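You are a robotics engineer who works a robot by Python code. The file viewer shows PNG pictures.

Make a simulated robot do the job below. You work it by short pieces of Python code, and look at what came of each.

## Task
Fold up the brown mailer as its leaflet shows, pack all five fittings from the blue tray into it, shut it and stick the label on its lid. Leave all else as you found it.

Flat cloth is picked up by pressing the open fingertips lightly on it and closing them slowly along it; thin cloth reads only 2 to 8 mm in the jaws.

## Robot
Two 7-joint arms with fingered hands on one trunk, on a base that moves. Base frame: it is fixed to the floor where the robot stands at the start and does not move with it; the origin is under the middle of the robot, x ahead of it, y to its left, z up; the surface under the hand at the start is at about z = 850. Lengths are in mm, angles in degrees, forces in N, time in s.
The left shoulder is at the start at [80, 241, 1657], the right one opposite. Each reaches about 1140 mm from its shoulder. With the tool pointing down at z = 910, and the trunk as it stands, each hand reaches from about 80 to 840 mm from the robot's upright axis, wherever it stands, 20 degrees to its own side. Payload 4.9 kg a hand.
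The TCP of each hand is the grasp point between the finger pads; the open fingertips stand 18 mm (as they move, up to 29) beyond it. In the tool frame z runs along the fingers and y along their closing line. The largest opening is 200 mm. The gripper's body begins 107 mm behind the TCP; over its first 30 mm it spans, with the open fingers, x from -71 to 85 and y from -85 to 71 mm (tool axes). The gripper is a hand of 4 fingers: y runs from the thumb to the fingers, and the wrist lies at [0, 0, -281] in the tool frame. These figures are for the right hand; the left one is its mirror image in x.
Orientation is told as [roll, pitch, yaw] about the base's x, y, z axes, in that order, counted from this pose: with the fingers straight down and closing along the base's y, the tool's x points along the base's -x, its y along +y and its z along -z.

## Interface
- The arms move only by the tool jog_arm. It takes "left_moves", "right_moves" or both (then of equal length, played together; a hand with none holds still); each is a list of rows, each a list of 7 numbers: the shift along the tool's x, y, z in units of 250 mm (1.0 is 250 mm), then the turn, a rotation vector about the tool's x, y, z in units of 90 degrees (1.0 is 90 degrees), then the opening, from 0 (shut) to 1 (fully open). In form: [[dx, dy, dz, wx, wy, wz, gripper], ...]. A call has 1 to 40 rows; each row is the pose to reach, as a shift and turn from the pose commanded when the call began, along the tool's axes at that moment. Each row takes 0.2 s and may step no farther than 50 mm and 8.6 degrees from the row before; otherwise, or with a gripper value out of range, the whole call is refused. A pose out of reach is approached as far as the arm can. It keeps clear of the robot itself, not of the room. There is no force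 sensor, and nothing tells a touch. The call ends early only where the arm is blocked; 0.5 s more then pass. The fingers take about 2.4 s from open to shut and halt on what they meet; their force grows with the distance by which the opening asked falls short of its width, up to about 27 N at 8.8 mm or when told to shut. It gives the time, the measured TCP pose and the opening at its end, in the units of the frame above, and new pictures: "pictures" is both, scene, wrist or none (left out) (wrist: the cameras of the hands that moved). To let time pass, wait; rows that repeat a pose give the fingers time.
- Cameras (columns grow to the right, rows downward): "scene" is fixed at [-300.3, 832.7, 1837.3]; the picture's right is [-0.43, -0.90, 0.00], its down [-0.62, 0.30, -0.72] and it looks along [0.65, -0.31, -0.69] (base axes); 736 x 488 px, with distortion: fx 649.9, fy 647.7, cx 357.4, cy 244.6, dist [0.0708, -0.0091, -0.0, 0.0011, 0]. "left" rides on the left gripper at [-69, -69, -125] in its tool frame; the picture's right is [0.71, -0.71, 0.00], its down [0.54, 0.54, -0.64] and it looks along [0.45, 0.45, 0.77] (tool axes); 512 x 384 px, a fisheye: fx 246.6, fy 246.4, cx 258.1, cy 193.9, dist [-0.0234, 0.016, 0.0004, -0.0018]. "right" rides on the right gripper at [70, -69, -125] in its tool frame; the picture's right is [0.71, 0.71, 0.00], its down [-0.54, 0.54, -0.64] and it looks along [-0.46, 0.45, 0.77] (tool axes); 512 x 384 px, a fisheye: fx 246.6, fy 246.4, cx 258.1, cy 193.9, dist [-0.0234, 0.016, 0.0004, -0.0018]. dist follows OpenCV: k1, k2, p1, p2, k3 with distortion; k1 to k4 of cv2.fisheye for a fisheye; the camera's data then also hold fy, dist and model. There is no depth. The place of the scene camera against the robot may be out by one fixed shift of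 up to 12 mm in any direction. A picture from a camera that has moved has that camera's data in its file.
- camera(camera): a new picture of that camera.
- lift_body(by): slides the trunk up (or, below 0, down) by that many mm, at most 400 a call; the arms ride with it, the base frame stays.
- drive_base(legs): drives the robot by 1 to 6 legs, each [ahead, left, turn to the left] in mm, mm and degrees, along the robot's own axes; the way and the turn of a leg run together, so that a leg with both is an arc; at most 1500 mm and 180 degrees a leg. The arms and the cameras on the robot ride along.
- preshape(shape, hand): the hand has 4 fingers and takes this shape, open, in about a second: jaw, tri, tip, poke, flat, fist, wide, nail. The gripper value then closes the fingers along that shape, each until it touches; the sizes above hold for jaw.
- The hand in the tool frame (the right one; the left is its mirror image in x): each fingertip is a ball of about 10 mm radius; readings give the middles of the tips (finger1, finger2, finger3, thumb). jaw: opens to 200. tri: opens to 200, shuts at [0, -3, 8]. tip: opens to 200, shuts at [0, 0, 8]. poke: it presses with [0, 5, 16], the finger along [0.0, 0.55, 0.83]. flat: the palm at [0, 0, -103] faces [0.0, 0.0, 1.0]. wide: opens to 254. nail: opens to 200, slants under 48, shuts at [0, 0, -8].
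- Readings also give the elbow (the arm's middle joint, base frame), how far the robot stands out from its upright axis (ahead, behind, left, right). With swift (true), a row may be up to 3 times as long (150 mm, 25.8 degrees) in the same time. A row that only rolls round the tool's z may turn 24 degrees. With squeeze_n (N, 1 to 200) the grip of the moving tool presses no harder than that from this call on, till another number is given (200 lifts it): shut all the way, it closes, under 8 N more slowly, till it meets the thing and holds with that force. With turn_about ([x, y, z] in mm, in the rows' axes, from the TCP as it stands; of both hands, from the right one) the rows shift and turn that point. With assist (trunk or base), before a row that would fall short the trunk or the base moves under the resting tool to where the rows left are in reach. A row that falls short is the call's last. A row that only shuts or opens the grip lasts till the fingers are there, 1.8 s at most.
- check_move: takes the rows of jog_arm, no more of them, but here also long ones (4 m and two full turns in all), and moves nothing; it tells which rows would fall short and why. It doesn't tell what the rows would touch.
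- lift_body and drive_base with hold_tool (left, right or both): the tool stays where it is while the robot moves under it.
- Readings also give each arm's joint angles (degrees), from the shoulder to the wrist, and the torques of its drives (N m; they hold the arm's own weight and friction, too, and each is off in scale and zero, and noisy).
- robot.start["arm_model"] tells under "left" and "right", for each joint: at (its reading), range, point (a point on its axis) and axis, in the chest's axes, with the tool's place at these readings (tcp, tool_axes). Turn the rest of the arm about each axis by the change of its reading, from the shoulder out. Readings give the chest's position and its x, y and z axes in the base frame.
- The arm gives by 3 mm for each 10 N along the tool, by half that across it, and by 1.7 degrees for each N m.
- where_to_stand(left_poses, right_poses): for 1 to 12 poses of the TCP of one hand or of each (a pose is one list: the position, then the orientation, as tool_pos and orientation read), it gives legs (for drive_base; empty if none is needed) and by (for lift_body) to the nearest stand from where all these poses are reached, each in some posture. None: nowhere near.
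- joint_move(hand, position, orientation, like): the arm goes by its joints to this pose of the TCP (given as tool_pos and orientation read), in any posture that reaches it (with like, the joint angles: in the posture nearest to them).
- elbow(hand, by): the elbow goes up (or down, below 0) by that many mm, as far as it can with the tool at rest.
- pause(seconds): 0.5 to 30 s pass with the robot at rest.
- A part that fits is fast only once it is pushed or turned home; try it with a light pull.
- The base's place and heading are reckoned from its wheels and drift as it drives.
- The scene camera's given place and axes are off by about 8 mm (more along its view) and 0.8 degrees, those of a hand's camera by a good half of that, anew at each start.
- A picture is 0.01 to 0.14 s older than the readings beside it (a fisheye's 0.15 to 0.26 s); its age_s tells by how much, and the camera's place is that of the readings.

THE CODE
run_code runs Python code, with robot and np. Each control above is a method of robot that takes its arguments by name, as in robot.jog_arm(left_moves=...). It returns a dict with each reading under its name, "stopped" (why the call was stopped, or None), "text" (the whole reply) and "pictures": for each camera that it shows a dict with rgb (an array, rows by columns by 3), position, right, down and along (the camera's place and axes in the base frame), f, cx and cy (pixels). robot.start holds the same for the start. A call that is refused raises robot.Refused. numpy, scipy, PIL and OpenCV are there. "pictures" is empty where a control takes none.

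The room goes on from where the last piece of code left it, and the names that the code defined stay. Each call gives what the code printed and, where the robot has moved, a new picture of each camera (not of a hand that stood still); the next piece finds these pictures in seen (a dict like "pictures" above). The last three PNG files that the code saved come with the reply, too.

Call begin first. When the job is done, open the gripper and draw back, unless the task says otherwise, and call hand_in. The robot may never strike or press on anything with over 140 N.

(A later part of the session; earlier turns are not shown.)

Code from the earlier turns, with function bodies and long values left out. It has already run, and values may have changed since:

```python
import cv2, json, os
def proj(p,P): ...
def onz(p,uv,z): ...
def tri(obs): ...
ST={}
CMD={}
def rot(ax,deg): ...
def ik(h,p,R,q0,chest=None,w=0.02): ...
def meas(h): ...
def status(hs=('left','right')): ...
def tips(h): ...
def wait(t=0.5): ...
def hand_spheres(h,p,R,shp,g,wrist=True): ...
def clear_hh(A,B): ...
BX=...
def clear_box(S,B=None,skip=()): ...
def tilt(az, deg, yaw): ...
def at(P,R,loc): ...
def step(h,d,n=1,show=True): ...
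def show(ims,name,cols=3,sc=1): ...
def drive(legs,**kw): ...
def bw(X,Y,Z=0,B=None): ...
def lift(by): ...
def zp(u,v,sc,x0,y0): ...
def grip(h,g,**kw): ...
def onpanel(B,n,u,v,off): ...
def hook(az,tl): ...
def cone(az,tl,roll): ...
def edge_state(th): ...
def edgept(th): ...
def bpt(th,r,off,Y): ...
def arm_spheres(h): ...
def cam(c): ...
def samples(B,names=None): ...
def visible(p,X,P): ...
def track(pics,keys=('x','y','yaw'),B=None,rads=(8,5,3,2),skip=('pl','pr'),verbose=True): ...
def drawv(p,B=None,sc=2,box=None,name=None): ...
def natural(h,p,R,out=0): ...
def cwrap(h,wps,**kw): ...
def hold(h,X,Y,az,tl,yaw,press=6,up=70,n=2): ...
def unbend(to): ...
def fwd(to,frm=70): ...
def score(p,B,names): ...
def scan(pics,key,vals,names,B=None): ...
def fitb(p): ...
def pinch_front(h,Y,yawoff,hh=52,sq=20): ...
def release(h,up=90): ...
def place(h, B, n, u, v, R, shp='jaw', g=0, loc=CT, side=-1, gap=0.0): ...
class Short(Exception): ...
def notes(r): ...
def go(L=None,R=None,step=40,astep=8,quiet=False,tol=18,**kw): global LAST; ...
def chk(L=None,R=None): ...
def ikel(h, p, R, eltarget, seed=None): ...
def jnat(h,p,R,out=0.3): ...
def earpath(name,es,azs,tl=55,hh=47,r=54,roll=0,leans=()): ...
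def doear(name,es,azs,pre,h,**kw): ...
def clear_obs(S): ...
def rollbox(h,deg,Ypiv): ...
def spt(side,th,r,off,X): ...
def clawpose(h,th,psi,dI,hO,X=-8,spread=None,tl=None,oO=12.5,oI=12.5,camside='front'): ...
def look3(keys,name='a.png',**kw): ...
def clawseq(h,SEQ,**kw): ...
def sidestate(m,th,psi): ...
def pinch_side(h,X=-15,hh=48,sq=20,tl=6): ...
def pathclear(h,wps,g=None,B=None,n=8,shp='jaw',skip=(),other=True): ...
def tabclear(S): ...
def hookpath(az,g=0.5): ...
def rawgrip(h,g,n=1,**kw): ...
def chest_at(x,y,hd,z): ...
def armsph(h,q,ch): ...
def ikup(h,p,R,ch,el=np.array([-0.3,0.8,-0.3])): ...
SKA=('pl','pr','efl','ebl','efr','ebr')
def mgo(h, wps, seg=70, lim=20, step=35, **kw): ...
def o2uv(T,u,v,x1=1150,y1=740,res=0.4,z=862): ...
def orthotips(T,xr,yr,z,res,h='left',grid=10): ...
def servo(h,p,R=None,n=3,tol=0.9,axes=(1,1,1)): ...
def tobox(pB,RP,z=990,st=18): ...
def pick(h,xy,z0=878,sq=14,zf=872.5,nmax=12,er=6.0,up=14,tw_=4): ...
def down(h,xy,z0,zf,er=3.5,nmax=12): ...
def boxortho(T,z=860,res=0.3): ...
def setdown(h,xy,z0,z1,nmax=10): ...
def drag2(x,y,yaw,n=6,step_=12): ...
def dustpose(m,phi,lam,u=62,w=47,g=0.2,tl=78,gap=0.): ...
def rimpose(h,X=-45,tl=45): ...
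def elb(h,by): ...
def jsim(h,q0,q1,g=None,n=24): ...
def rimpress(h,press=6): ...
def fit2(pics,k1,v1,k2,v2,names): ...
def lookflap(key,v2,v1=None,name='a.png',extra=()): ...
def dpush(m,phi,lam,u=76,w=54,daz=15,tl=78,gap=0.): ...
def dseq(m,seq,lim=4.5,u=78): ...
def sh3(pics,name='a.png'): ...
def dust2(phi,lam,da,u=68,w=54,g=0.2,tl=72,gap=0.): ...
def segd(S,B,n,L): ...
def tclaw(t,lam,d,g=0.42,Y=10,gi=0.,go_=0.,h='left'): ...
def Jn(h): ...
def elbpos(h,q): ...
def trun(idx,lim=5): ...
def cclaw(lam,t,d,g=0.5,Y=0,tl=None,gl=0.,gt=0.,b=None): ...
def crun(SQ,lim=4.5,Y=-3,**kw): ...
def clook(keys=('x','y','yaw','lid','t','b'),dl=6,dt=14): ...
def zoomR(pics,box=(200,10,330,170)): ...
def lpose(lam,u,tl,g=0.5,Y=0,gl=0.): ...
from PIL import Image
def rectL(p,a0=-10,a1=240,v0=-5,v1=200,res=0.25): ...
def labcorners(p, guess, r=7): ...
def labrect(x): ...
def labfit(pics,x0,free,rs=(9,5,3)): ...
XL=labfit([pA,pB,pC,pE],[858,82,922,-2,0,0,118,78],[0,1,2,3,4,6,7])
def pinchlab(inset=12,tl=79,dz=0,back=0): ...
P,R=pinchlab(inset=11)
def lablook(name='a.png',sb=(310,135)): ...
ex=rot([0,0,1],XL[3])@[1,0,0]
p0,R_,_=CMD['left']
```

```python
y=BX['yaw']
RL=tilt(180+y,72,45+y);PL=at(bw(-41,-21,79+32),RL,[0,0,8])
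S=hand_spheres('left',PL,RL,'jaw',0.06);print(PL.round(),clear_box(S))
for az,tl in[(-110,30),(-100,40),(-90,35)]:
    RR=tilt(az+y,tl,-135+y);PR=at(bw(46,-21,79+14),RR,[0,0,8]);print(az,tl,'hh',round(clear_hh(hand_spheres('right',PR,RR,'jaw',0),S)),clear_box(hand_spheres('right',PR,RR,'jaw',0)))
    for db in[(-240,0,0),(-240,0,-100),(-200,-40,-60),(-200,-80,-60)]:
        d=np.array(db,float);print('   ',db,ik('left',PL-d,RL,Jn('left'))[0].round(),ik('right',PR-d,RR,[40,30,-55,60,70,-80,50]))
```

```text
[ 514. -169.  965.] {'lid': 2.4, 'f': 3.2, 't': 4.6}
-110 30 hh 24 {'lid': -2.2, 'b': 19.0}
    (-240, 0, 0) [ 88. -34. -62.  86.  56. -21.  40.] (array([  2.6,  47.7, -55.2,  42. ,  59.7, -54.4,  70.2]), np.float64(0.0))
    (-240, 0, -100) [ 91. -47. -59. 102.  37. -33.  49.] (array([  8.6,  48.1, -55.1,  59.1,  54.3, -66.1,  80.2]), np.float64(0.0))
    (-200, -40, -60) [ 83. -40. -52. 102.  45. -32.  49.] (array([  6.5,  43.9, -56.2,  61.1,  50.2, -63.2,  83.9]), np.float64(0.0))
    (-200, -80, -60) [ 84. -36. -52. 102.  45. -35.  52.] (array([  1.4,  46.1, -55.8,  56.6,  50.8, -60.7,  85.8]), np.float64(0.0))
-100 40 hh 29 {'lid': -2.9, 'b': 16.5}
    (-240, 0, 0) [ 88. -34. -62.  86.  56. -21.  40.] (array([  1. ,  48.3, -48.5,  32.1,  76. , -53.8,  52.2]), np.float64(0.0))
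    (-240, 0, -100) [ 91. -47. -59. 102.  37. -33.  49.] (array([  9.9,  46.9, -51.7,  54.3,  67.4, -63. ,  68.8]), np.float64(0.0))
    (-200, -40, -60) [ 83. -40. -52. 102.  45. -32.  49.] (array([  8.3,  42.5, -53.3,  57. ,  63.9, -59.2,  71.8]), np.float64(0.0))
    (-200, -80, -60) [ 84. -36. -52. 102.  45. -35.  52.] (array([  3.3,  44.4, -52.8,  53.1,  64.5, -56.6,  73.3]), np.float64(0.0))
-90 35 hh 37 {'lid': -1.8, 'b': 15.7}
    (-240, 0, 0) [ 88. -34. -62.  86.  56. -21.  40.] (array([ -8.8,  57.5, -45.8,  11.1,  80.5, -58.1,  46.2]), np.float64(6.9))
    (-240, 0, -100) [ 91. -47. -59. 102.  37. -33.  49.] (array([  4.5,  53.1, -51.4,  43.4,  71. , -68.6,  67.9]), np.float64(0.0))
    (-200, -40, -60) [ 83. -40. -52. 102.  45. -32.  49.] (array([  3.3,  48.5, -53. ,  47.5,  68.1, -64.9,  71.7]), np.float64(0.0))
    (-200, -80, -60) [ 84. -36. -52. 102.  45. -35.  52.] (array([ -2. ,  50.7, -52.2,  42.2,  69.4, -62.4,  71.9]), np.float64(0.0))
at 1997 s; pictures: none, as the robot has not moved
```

```python
step('left',[0,0,12],2,False)
drive([[-220,0,0],[0,-80,0]]);status()
y=BX['yaw']
wl=[(np.array([505,-60,1030.]),tilt(180+y,76,45+y),0),(PL+[0,0,45],RL,0)]
RR=tilt(-105+y,35,-135+y);PR=at(bw(46,-21,79+15),RR,[0,0,8])
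wr=[(np.array([480,-380,1030.]),tilt(-100,55,-135),0),(np.array([560,-330,990.]),tilt(-95,60,-135),0)]
chk(L=wl+[(PL,RL,0)]);chk(R=wr+[(PR+[0,0,30],RR,0),(PR,RR,0)]);pathclear('left',wl);pathclear('right',wr)
```

```text
None
base [-197. -359.    0.] 0.9
left pos [ 498.8   16.2 1024.1] ori [-74.4 -43.8  77.1] w 1.8 err [0. 0. 0.] aerr 0.0 J [ 80 -16 -43  96  68 -39  50] elb [-106. -213. 1160.]
right pos [ 347.5 -493.5 1048.1] ori [ -33.9   38.9 -146.8] w 0.0 err [0. 0. 0.] aerr 0.0 J [  72   -3  -55  109   50 -106   44] elb [ -81. -590. 1149.]
every row is in reach
every row is in reach
[ 505.  -60. 1030.] {} other 343 zmin 977 obs 297
[ 514. -169. 1010.] {} other 235 zmin 978 obs 310
[ 480. -380. 1030.] {} other 321 zmin 1008 obs 516
[ 560. -330.  990.] {} other 297 zmin 966 obs 423
at 2002 s; pictures: scene, right, left
```

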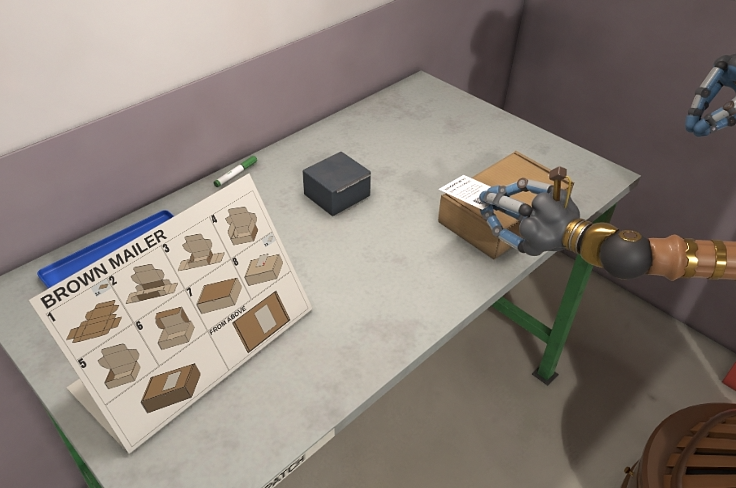

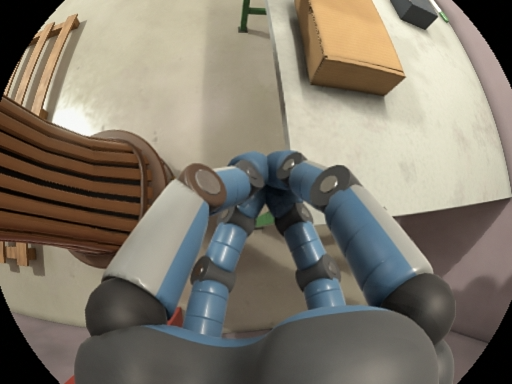

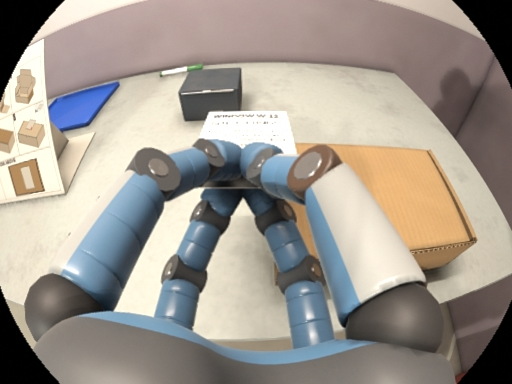

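```python
mgo('left',wl,seg=60,lim=15,step=18)
mgo('right',[wr[0],(np.array([570,-325,975.]),tilt(-92,72,-137),0.5)],seg=70,lim=15,step=25);grip('right',0.5);wait(0.5)
pics=[cam('left'),cam('right'),cam('scene')]
BX.update(b=90.5,lid=90,f=89)
Bs=dict(BX);Bl=dict(BX);Br=dict(BX)
track([pics[2]],['x','y','yaw'],B=Bs,rads=(4,3,2),skip=SKA)
track([pics[0]],['x','y','yaw'],B=Bl,rads=(7,5,3,2),skip=SKA)
track([pics[1]],['x','y','yaw'],B=Br,rads=(7,5,3,2),skip=SKA)
pm,Rm=meas('left')[:2];c=pm+Rm[:,2]*(8+45.5)
x0=[c[0],c[1],c[2],BX['yaw'],17,0,114,77]
X1=labfit(pics[:2],x0,[0,1,2,3,4,5],rs=(9,5,3));print('guess',np.round(x0,1));print(labrect(X1).round(1))
def dlab(p,X,B,sc=1.2):
    im=drawv(p,B=B,sc=sc)
    for uv in proj(p,labrect(X)): cv2.circle(im,tuple(((np.array(uv)+.5)*sc).astype(int).tolist()),2,(0,0,255),-1)
    return im
show([dlab(pics[0],X1,Bl,1.6),dlab(pics[1],X1,Br,1.6)],'a.png',2)
```

```text
left pos [ 512.7 -169.8 1011.2] ori [-65.2 -42.5  71.3] w 1.4 err [-1.  -1.   1.2] aerr 0.5 J [ 80 -31 -53 100  45 -29  58] elb [-119. -330. 1205.]
min clearance 302
right pos [ 573.7 -327.4  974.5] ori [ -65.5   42.4 -165. ] w 100.6 err [ 3.7 -2.4 -0.5] aerr 0.2 J [  9  43 -41  22 109 -73  19] elb [ 218. -620. 1296.]
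min clearance 393
right width 100.6
{'x': 564.4, 'y': -149.1, 'yaw': -2.7} n 319 med 0.47
{'x': 566.1, 'y': -144.1, 'yaw': -2.0} n 69 med 0.47
{'x': 563.6, 'y': -145.8, 'yaw': -1.4} n 229 med 0.5
[ 514.2 -171.  1016.6    1.8   15.9   10.6  114.    77. ] 13 0.12
guess [ 563.8 -169.9  994.2   -1.9   17.     0.   114.    77. ]
[[ 460.2 -134.8 1039.1]
 [ 458.7 -210.6 1025.5]
 [ 568.3 -207.1  994.2]
 [ 569.7 -131.3 1007.8]]
at 2014 s; pictures: scene, right, left, a.png
```

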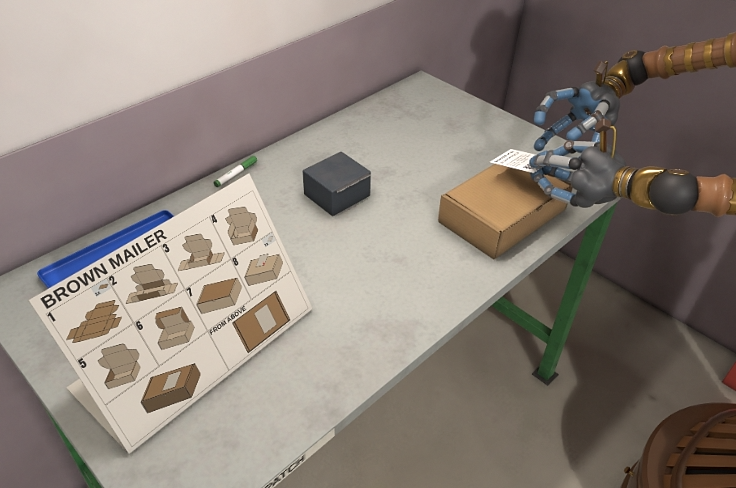

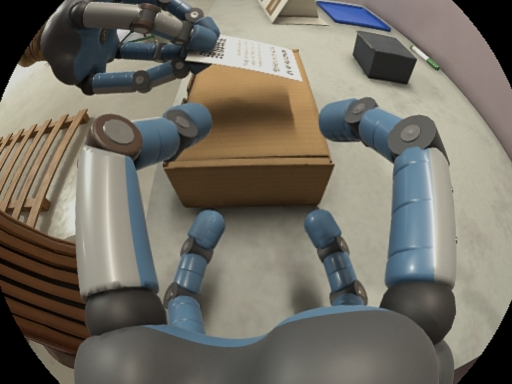

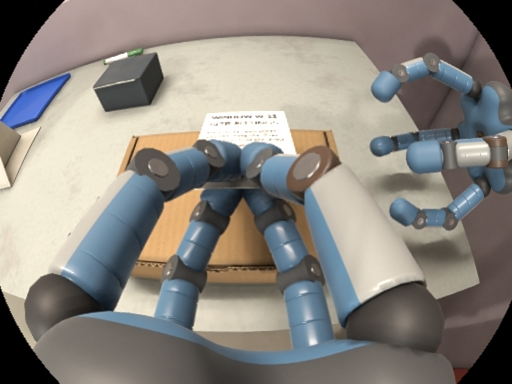

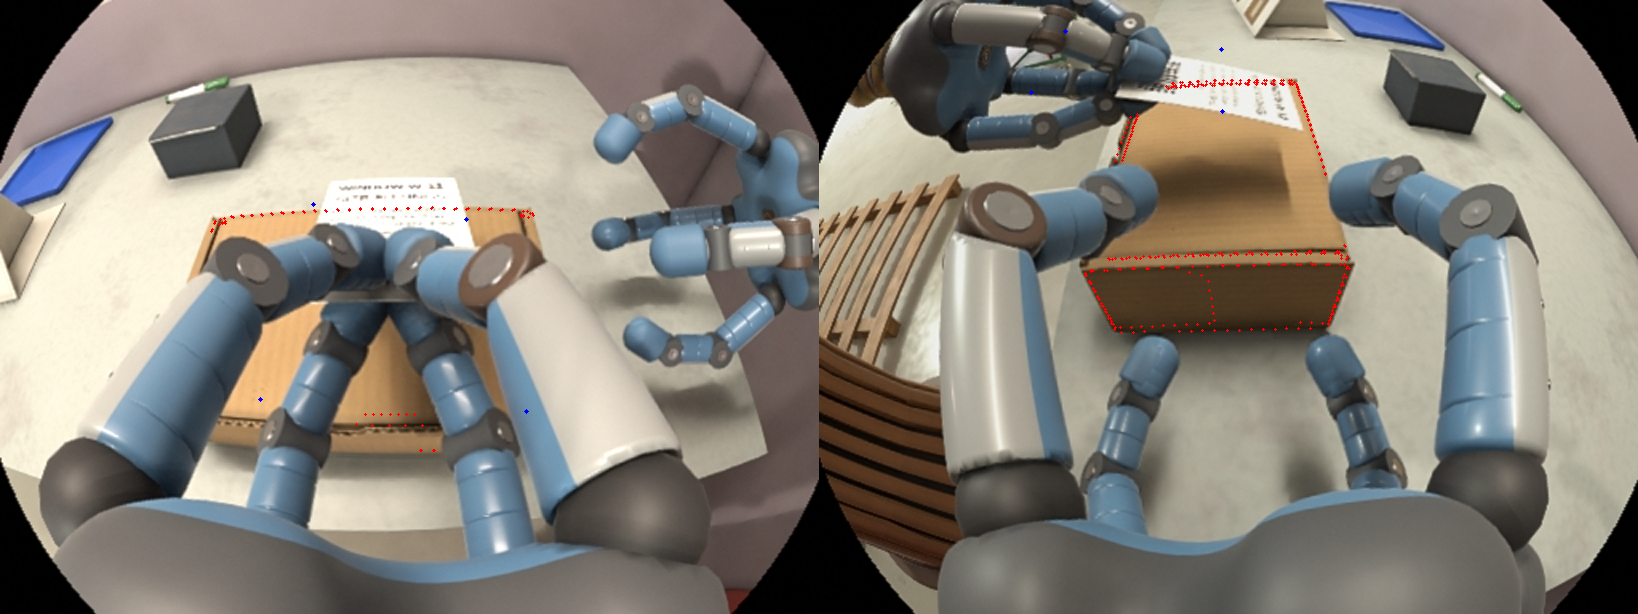

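```python
for nm,a,b in[('FL',(207,113),(293,48)),('FR',(284,111),(302,81))]:
    print(nm,tri([(pics[0],np.array(a,float)),(pics[1],np.array(b,float))]))
def zim(p,box,sc,X=None,B=None):
    x0,y0,x1,y1=box;im=cv2.resize(p['rgb'][y0:y1,x0:x1],None,fx=sc,fy=sc,interpolation=cv2.INTER_CUBIC)
    def dot(P,col):
        for uv in proj(p,P): cv2.circle(im,tuple(((np.array(uv)+.5-[x0,y0])*sc).astype(int).tolist()),3,col,-1)
    if X is not None: dot(labrect(X),(0,0,255))
    if B is not None: dot(np.array([bw(sx*83,sy*129.5,80,B) for sx in(-1,1) for sy in(-1,1)]),(255,0,0))
    return im
X0=np.array(x0,float)
a=zim(pics[0],(110,95,370,295),3.5,X0,Bl);b=zim(pics[1],(140,10,360,210),3.5,X0,Br)
Image.fromarray(np.hstack([a,b])).save('a.png');print(labrect(X0).round(1))
```

```text
FL (array([ 619.44250617, -130.93195993,  982.21980867]), [array([-0.2, -0.7]), array([-0.4,  0.5])])
FR (array([ 617.71111541, -207.89719675,  980.69880518]), [array([0.2, 0.5]), array([ 0.4, -0.4])])
[[ 510.6 -129.6 1010.9]
 [ 508.1 -206.6 1010.9]
 [ 617.  -210.2  977.5]
 [ 619.6 -133.2  977.5]]
at 2014 s; pictures: a.png
```

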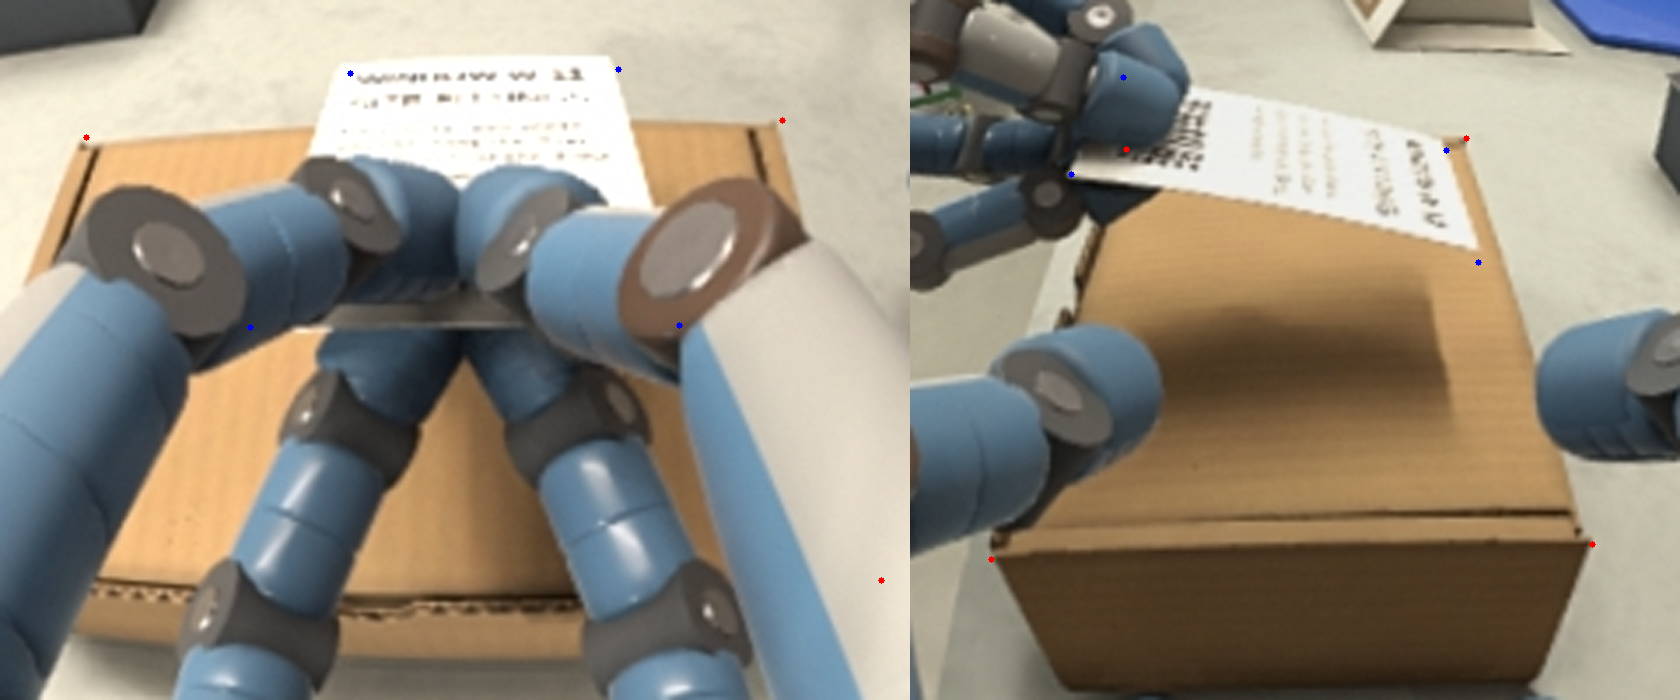

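```python
RLc,e1=tri([(pics[0],zp(83,143,3.5,110,95)),(pics[1],zp(556,141,3.5,140,10))]);RRc,e2=tri([(pics[0],zp(778,126,3.5,110,95)),(pics[1],zp(675,541,3.5,140,10))])
FRc=onz(pics[1],zp(83,546,3.5,140,10),RRc[2]);print(RLc.round(1),e1,RRc.round(1),e2,np.round(FRc,1))
d=RLc-RRc;print('len',np.linalg.norm(d).round(1),'yaw',np.degrees(np.arctan2(-d[0],d[1])).round(2),'depth',np.linalg.norm(RRc-FRc).round(1),'centre',((RLc+RRc)/2+(FRc-RRc)/2).round(1))
FL,_=tri([(pics[0],zp(337,58,3.5,110,95)),(pics[1],zp(1444-910,137,3.5,140,10))]);FR,_=tri([(pics[0],zp(610,56,3.5,110,95)),(pics[1],zp(1479-910,249,3.5,140,10))])
print(FL.round(1),FR.round(1))
pm,Rm=meas('left')[:2];LF=[(q-pm)@Rm for q in(FL,FR)];print('far corners in tool frame',np.round(LF,1))
```

```text
[650.8 -16.9 929.9] [array([0.2, 0.7]), array([ 0.3, -0.4])] [ 642.6 -274.9  930.1] [array([0.1, 0.2]), array([ 0.2, -0.2])] [ 476.6 -267.3  930.1]
len 258.1 yaw -1.82 depth 166.2 centre [ 563.7 -142.1  930. ]
[ 619.6 -130.4  982.4] [ 617.9 -207.8  981. ]
far corners in tool frame [[-33.   25.  109.1]
 [ 22.6 -29.  110. ]]
at 2014 s; pictures: none, as the robot has not moved
```

```python
BX.update(x=563.7,y=-143.0,yaw=-2.0)
LFm=(LF[0]+LF[1])/2
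RL=rot([1,0,0],-0.9)@tilt(180-2.5,67,45-2.5)
tgt=bw(57,-21,0);tgt[2]=930.5
PL=at(tgt,RL,LFm);print(PL.round(1),[(PL+RL@q).round(1) for q in LF],clear_box(hand_spheres('left',PL,RL,'jaw',0.08)))
go(L=[(PL+[0,0,25],RL,0),(PL+[0,0,6],RL,0)],step=8,astep=2);servo('left',PL+[0,0,5]);wait(0.5)
pics=[cam('left'),cam('right'),cam('scene')]
pm,Rm=meas('left')[:2];print([(pm+Rm@q).round(1) for q in LF])
def dots(p,box,sc,groups):
    x0,y0,x1,y1=box;im=cv2.resize(p['rgb'][y0:y1,x0:x1],None,fx=sc,fy=sc,interpolation=cv2.INTER_CUBIC)
    for P,col in groups:
        for uv in proj(p,np.array(P)): cv2.circle(im,tuple(((np.array(uv)+.5-[x0,y0])*sc).astype(int).tolist()),3,col,-1)
    return im
TG=[bw(sx*57,-21+sy*38.5,79) for sx in(-1,1) for sy in(-1,1)]
gr=[([pm+Rm@q for q in LF],(0,0,255)),(TG,(0,160,0)),([RLc,RRc,FRc],(255,0,0))]
Image.fromarray(np.hstack([dots(pics[0],(110,70,370,270),3.5,gr),dots(pics[1],(140,10,360,210),3.5,gr)])).save('a.png')
```

```text
[ 517.1 -163.2  968.6] [array([ 621.5, -127.3,  930.6]), array([ 618.4, -204.7,  930.4])] {'lid': 7.0, 'f': 8.4, 't': 9.3}
left pos [ 517.1 -163.3  974.8] ori [-59.8 -39.8  66.6] w 0.2 err [-0.  -0.1  0.2] aerr 0.2 J [ 85 -31 -56  96  40 -33  62] elb [-102. -328. 1201.]
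[array([ 621.1, -128.4,  936.6]), array([ 618. , -205.8,  936.5])]
at 2018 s; pictures: scene, left, a.png
```

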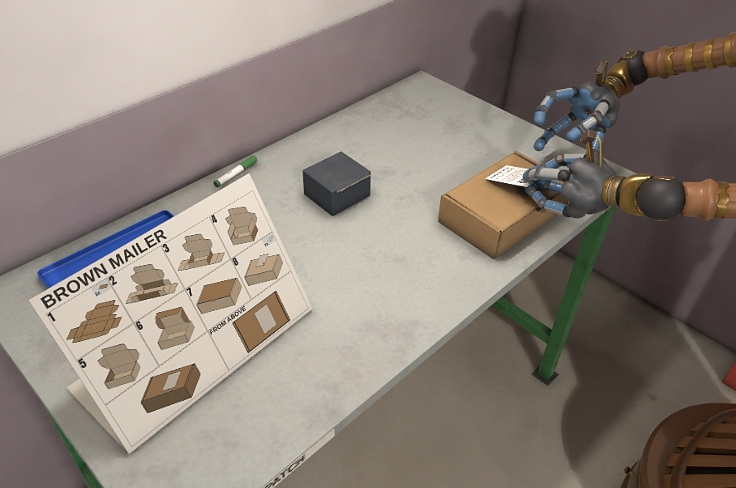

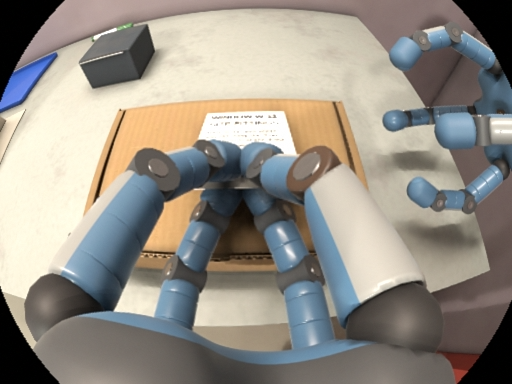

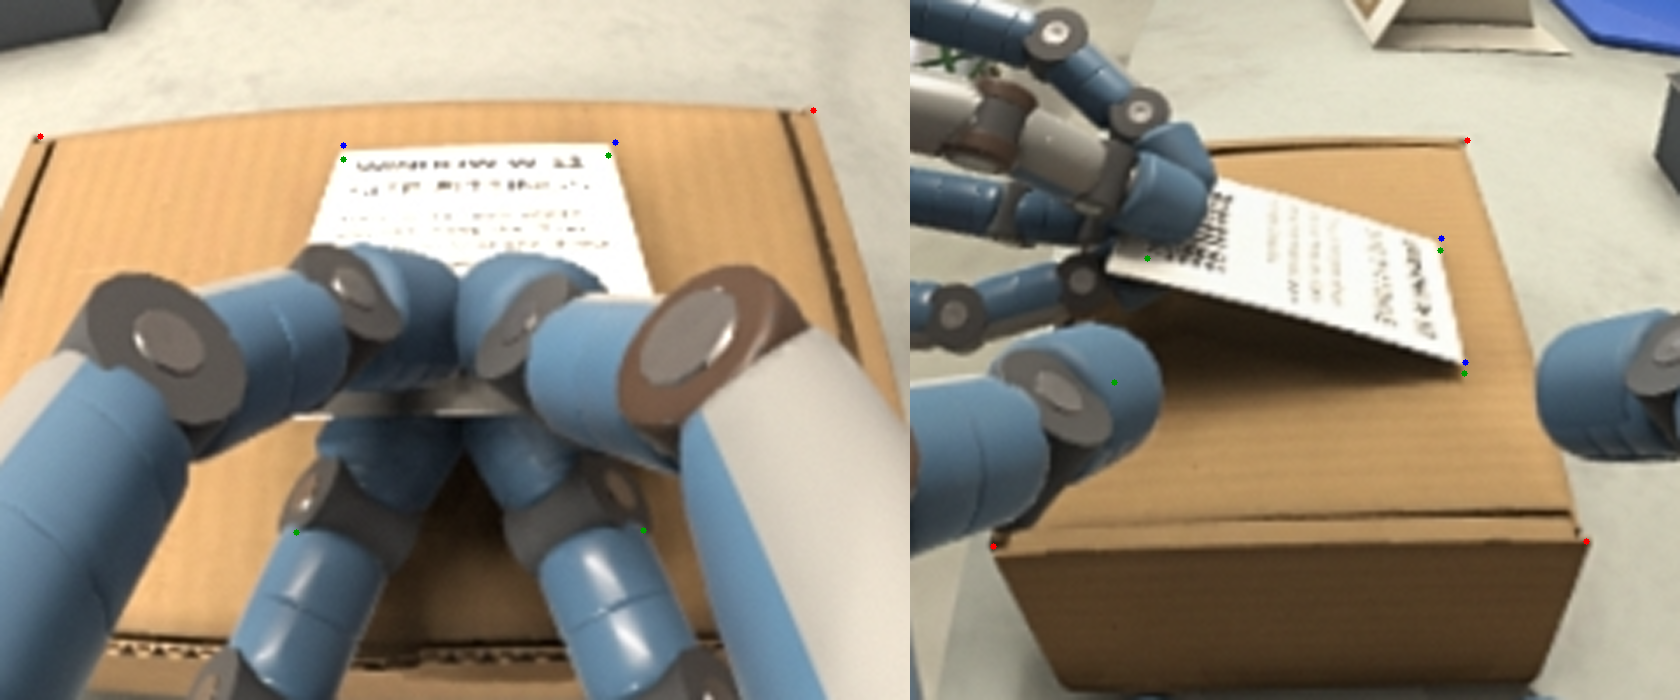

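```python
go(L=[(PL+[0,0.5,-2.5],RL,0)],step=3);servo('left',PL+[0,0.5,-2.5])
y=BX['yaw'];RR=tilt(-88+y,35,-135+y)
lowt=np.array([[10,0,9],[0,10,9],[-10,0,9],[0,-10,9]]);i=np.argsort((lowt@RR.T)[:,2])[:2];LO=lowt[i].mean(0)
c=bw(57-5,-21,0);c[2]=930.5+10+5.5;PR=at(c,RR,LO)
wr=[(np.array([590,-300,1010.]),tilt(-90+y,55,-135+y),0),(PR+[4,-10,35],RR,0),(PR+[0,0,7],RR,0)]
grip('right',0,squeeze_n=200)
pathclear('right',wr);chk(R=wr+[(PR+[0,0,-8],RR,0)]);status()
```

```text
left pos [ 516.5 -163.9  964.5] ori [-59.9 -39.8  66.6] w 0.2 err [-0.6 -1.3 -1.6] aerr 0.3 J [ 84 -30 -56  95  41 -31  61] elb [-103. -322. 1197.]
right width 0.0
[ 590. -300. 1010.] {} other 108 zmin 949 obs 386
[ 619. -175.  992.] {} other 60 zmin 972 obs 265
[ 615. -165.  964.] {'lid': 11.4, 'b': 22.0} other 47 zmin 944 obs 252
right hand would fall short: row 3, 4 (row 3: the arm is stretched; short by 26.0 mm and 0.0 degrees; the last pose is in reach with the trunk moved by -50.0 mm; with assist the robot looks for a place from which the rows are in reach)
left pos [ 516.5 -163.5  966. ] ori [-59.8 -39.8  66.6] w 0.6 err [ 0.4 -1.4 -0.7] aerr 0.2 J [ 84 -30 -55  95  41 -32  61] elb [-106. -321. 1200.]
right pos [ 574.6 -327.7  972.6] ori [ -65.4   42.3 -164.9] w 0.0 err [ 4.6 -2.7 -2.4] aerr 0.1 J [  9  43 -41  22 109 -73  19] elb [ 218. -620. 1294.]
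at 2025 s; pictures: scene, right, left
```

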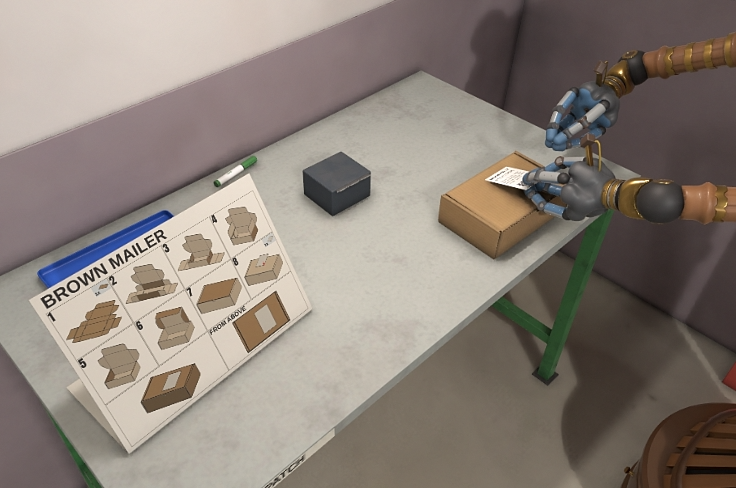

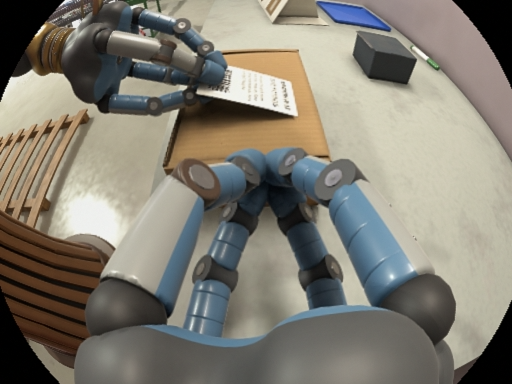

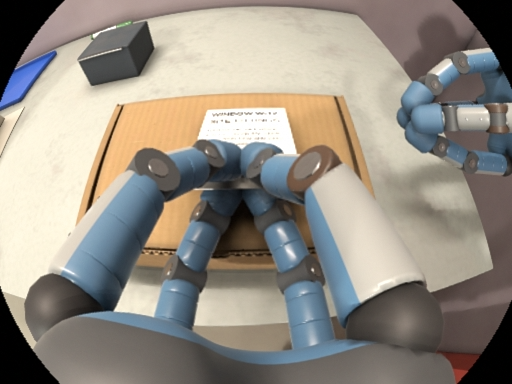

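```python
for az,tl in[(-110,35),(-115,40),(-120,35)]:
    RR=tilt(az+y,tl,-135+(az+90)+y);i=np.argsort((lowt@RR.T)[:,2])[:2];LO=lowt[i].mean(0);PR=at(c,RR,LO)
    wr=[(np.array([585,-300,1010.]),tilt(-100+y,55,-145+y),0),(PR+[6,-10,35],RR,0),(PR+[0,0,7],RR,0)]
    print(az,tl,ik('right',PR,RR,[10,45,-55,45,60,-55,70]));pathclear('right',wr);chk(R=wr+[(PR+[0,0,-10],RR,0)])
```

```text
-110 35 (array([ -4.6,  46.8, -52. ,  41.1,  59. , -48.5,  93.5]), np.float64(0.0))
[ 585. -300. 1010.] {} other 104 zmin 949 obs 389
[ 621. -175.  992.] {} other 44 zmin 972 obs 265
[ 615. -165.  964.] {'lid': 11.5, 'b': 23.3} other 26 zmin 944 obs 255
every row is in reach
-115 40 (array([ -1.5,  42.1, -50.8,  47.6,  54.8, -44.3,  98.5]), np.float64(0.0))
[ 585. -300. 1010.] {} other 104 zmin 949 obs 389
[ 621. -176.  992.] {} other 38 zmin 972 obs 266
[ 615. -166.  964.] {'lid': 11.5, 'b': 23.5} other 21 zmin 944 obs 257
every row is in reach
-120 35 (array([ -3.4,  43.3, -51.2,  48.1,  46.5, -47.5, 110.9]), np.float64(0.0))
[ 585. -300. 1010.] {} other 104 zmin 949 obs 389
[ 621. -175.  992.] {} other 35 zmin 972 obs 266
[ 615. -165.  964.] {'lid': 11.5, 'b': 23.7} other 16 zmin 944 obs 256
every row is in reach
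at 2025 s; pictures: scene
```

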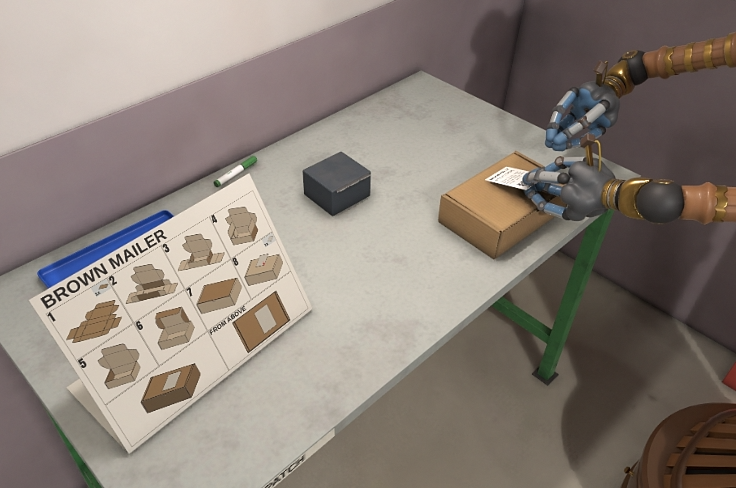

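```python
az,tl=-110,35
RR=tilt(az+y,tl,-135+(az+90)+y);i=np.argsort((lowt@RR.T)[:,2])[:2];LO=lowt[i].mean(0);PR=at(c,RR,LO)
wr=[(np.array([585,-300,1010.]),tilt(-100+y,55,-145+y),0),(PR+[6,-10,35],RR,0),(PR+[0,0,7],RR,0)]
mgo('right',wr,seg=60,lim=15,step=18);servo('right',PR+[0,0,6]);wait(0.5);print(tips('right').round(1))
def lab3(name='a.png'):
    pics=[cam('left'),cam('right'),cam('scene')];gr=[(TG,(0,160,0))]
    Image.fromarray(np.hstack([dots(pics[0],(140,60,350,270),3,gr),dots(pics[1],(140,40,350,250),3,gr),dots(pics[2],(460,130,565,235),6,[])])).save(name);return pics
pics=lab3()
```

```text
right pos [ 617.8 -165.6  961.3] ori [ -26.5   23.8 -162.8] w 0.0 err [ 2.6 -0.4 -3.1] aerr 0.2 J [ -1  49 -63  44  64 -46  98] elb [ 235. -551. 1318.]
min clearance 253
[[ 621.7 -159.1  959.9]
 [ 620.2 -168.7  952.4]
 [ 608.7 -163.8  952.7]
 [ 610.3 -153.6  960.3]]
at 2033 s; pictures: scene, right, a.png
```

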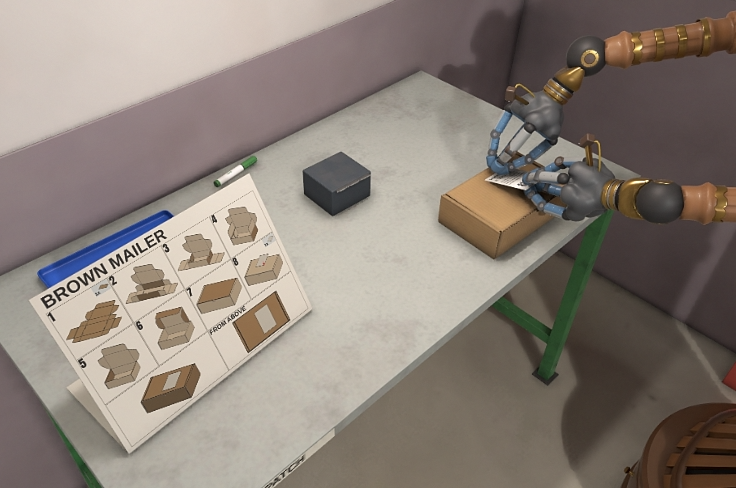

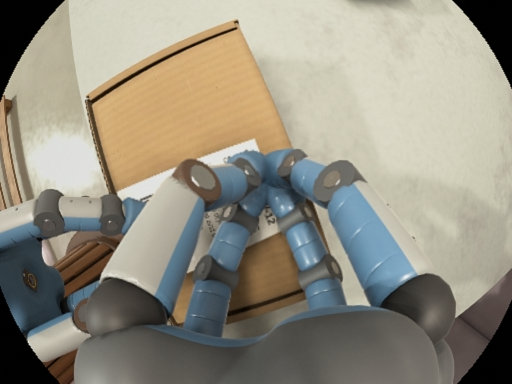

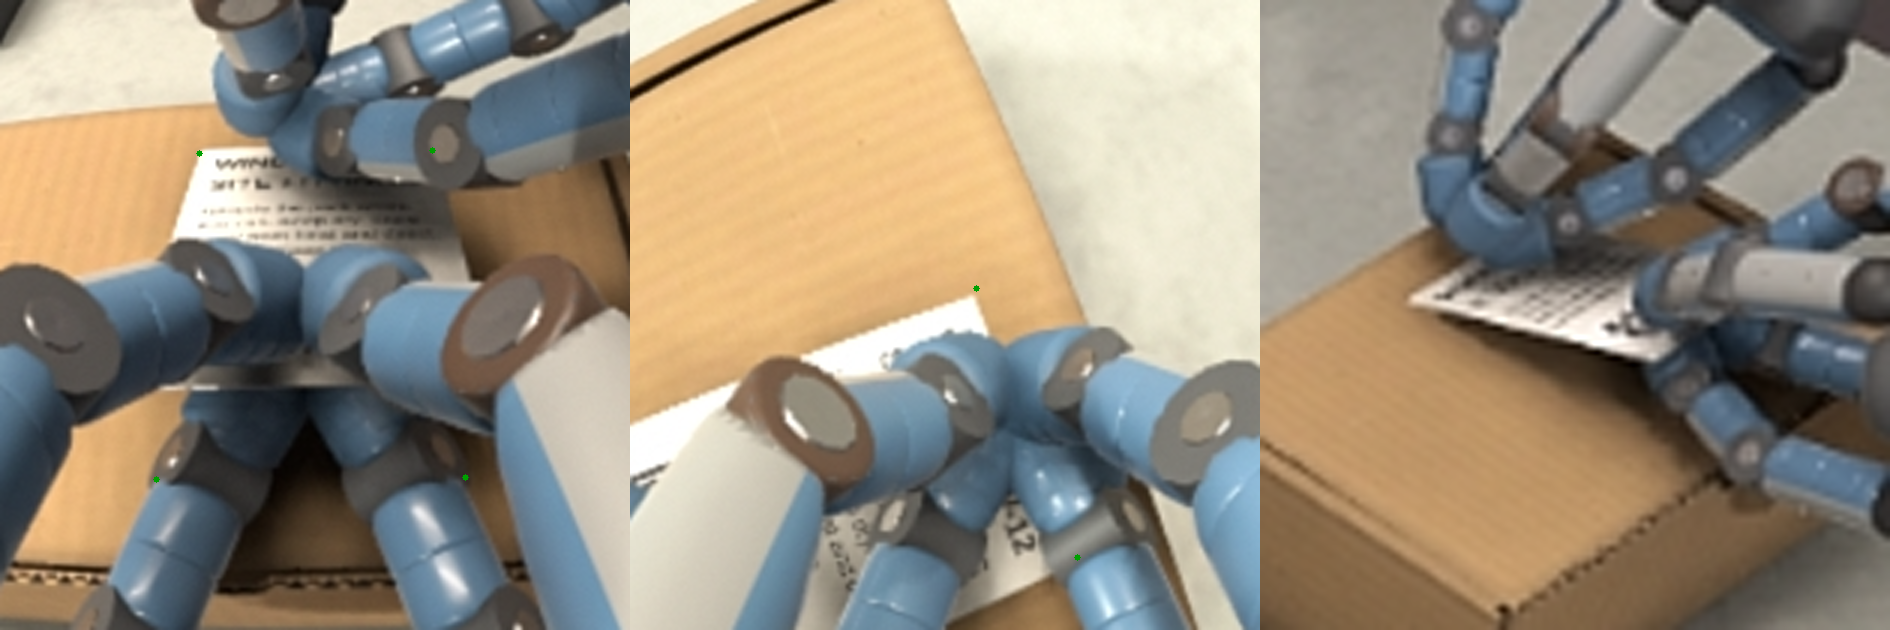

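```python
step('right',[-2,0,-2],1);step('right',[0,0,-1.5],5);print(tips('right').round(1))
```

```text
[ 610.5 -164.   961.7] err [ 1.5 -1.2 -1.2] a 0.2 tipz [956.7 949.3 949.5 957.1] tq [-1.2 37.   5.2  6.3  0.3  1.2  0.1]
[ 610.5 -164.   960.2] err [ 0.2 -1.1  1. ] a 0.2 tipz [957.4 949.9 950.2 957.8] tq [-0.1 36.5  4.6  6.7  0.2  1.2  0.1]
[ 610.5 -164.   958.7] err [ 1.8 -1.5  1.7] a 0.2 tipz [956.6 949.1 949.4 957. ] tq [-1.1 36.9  5.3  6.3  0.1  1.   0.2]
[ 610.5 -164.   957.2] err [ 1.6 -2.2  0.9] a 0.2 tipz [954.3 946.8 947.1 954.7] tq [-0.1 35.5  6.   6.1  0.2  1.1  0.3]
[ 610.5 -164.   955.7] err [ 1.3 -1.3  1.5] a 0.2 tipz [953.4 945.9 946.2 953.8] tq [-1.2 35.9  5.6  6.1  0.1  0.8  0.2]
[ 610.5 -164.   954.2] err [ 1.2 -1.5  2.6] a 0.2 tipz [953.  945.5 945.8 953.4] tq [-1.  33.9  4.4  4.  -0.   0.7  0.1]
[[ 620.3 -158.9  953. ]
 [ 618.8 -168.5  945.5]
 [ 607.3 -163.7  945.8]
 [ 608.9 -153.4  953.4]]
at 2037 s; pictures: scene, right
```

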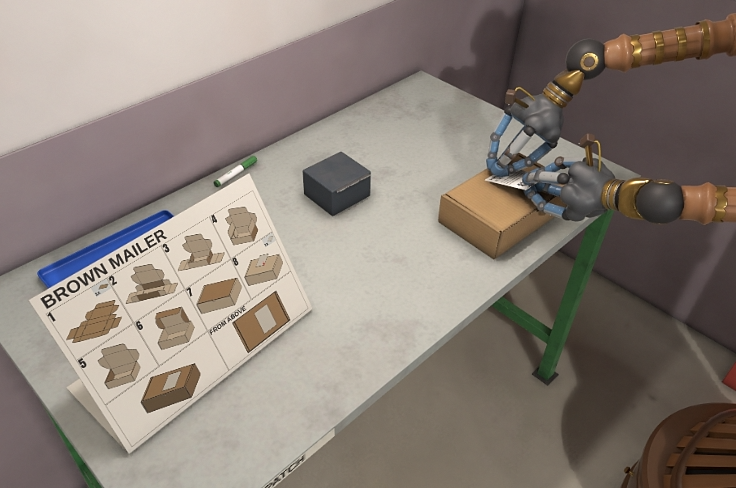

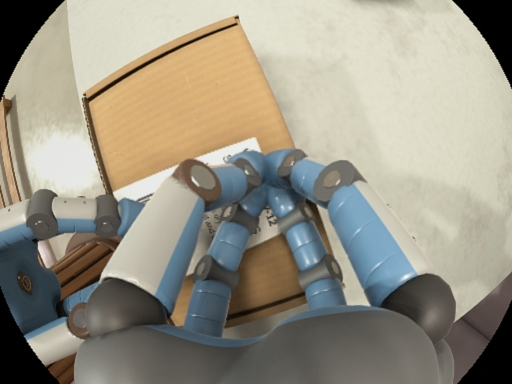

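```python
step('right',[0,0,-1.5],1)
grip('left',0.07);status()
pics=lab3('b.png')
ex=rot([0,0,1],BX['yaw'])@[1,0,0]
p0,R_,g=CMD['left'];pr,Rr,_=CMD['right']
go(L=[(p0-ex*10,R_,g),(p0-ex*20,R_,g),(p0-ex*32+[0,0,2],R_,g)],R=[(pr+[0,0,-0.5],Rr,0),(pr+[0,0,-1.5],Rr,0),(pr+[0,0,-2],Rr,0)],step=3)
wait(0.6);pics=lab3();print(tips('right').round(1),ST['right_joint torques'])
```

```text
[ 610.5 -164.   952.7] err [ 4.  -1.1  2.8] a 0.2 tipz [951.7 944.2 945.1 952.1] tq [-1.6 32.7  3.6  3.1 -0.3  0.2  0.1]
left width 15.5
left pos [ 515.6 -164.2  966.7] ori [-59.8 -39.7  66.6] w 15.5 err [-0.4 -2.1  0. ] aerr 0.3 J [ 84 -30 -55  95  41 -31  61] elb [-105. -323. 1197.]
right pos [ 614.4 -165.1  955.2] ori [ -26.5   23.8 -162.9] w 0.0 err [ 3.9 -1.1  2.5] aerr 0.2 J [ -1  48 -62  44  64 -46  97] elb [ 234. -551. 1317.]
left pos [ 481.6 -162.2  969.6] ori [-59.9 -39.7  66.6] w 14.0 err [-2.5 -1.3  0.9] aerr 0.3 J [ 78 -32 -48  99  44 -33  58] elb [-130. -328. 1205.]
right pos [ 611.4 -167.1  952.6] ori [ -26.5   23.8 -162.9] w 0.0 err [ 0.9 -3.2  1.9] aerr 0.2 J [ -1  48 -62  44  64 -46  97] elb [ 232. -552. 1313.]
[[ 619.9 -160.6  948.8]
 [ 618.4 -170.2  941.4]
 [ 606.6 -165.   940.6]
 [ 608.6 -155.1  949.2]] [-1.47, 34.12, 3.8, 5.14, 0.15, 0.6, 0.3]
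at 2042 s; pictures: scene, right, left, b.png, a.png
```

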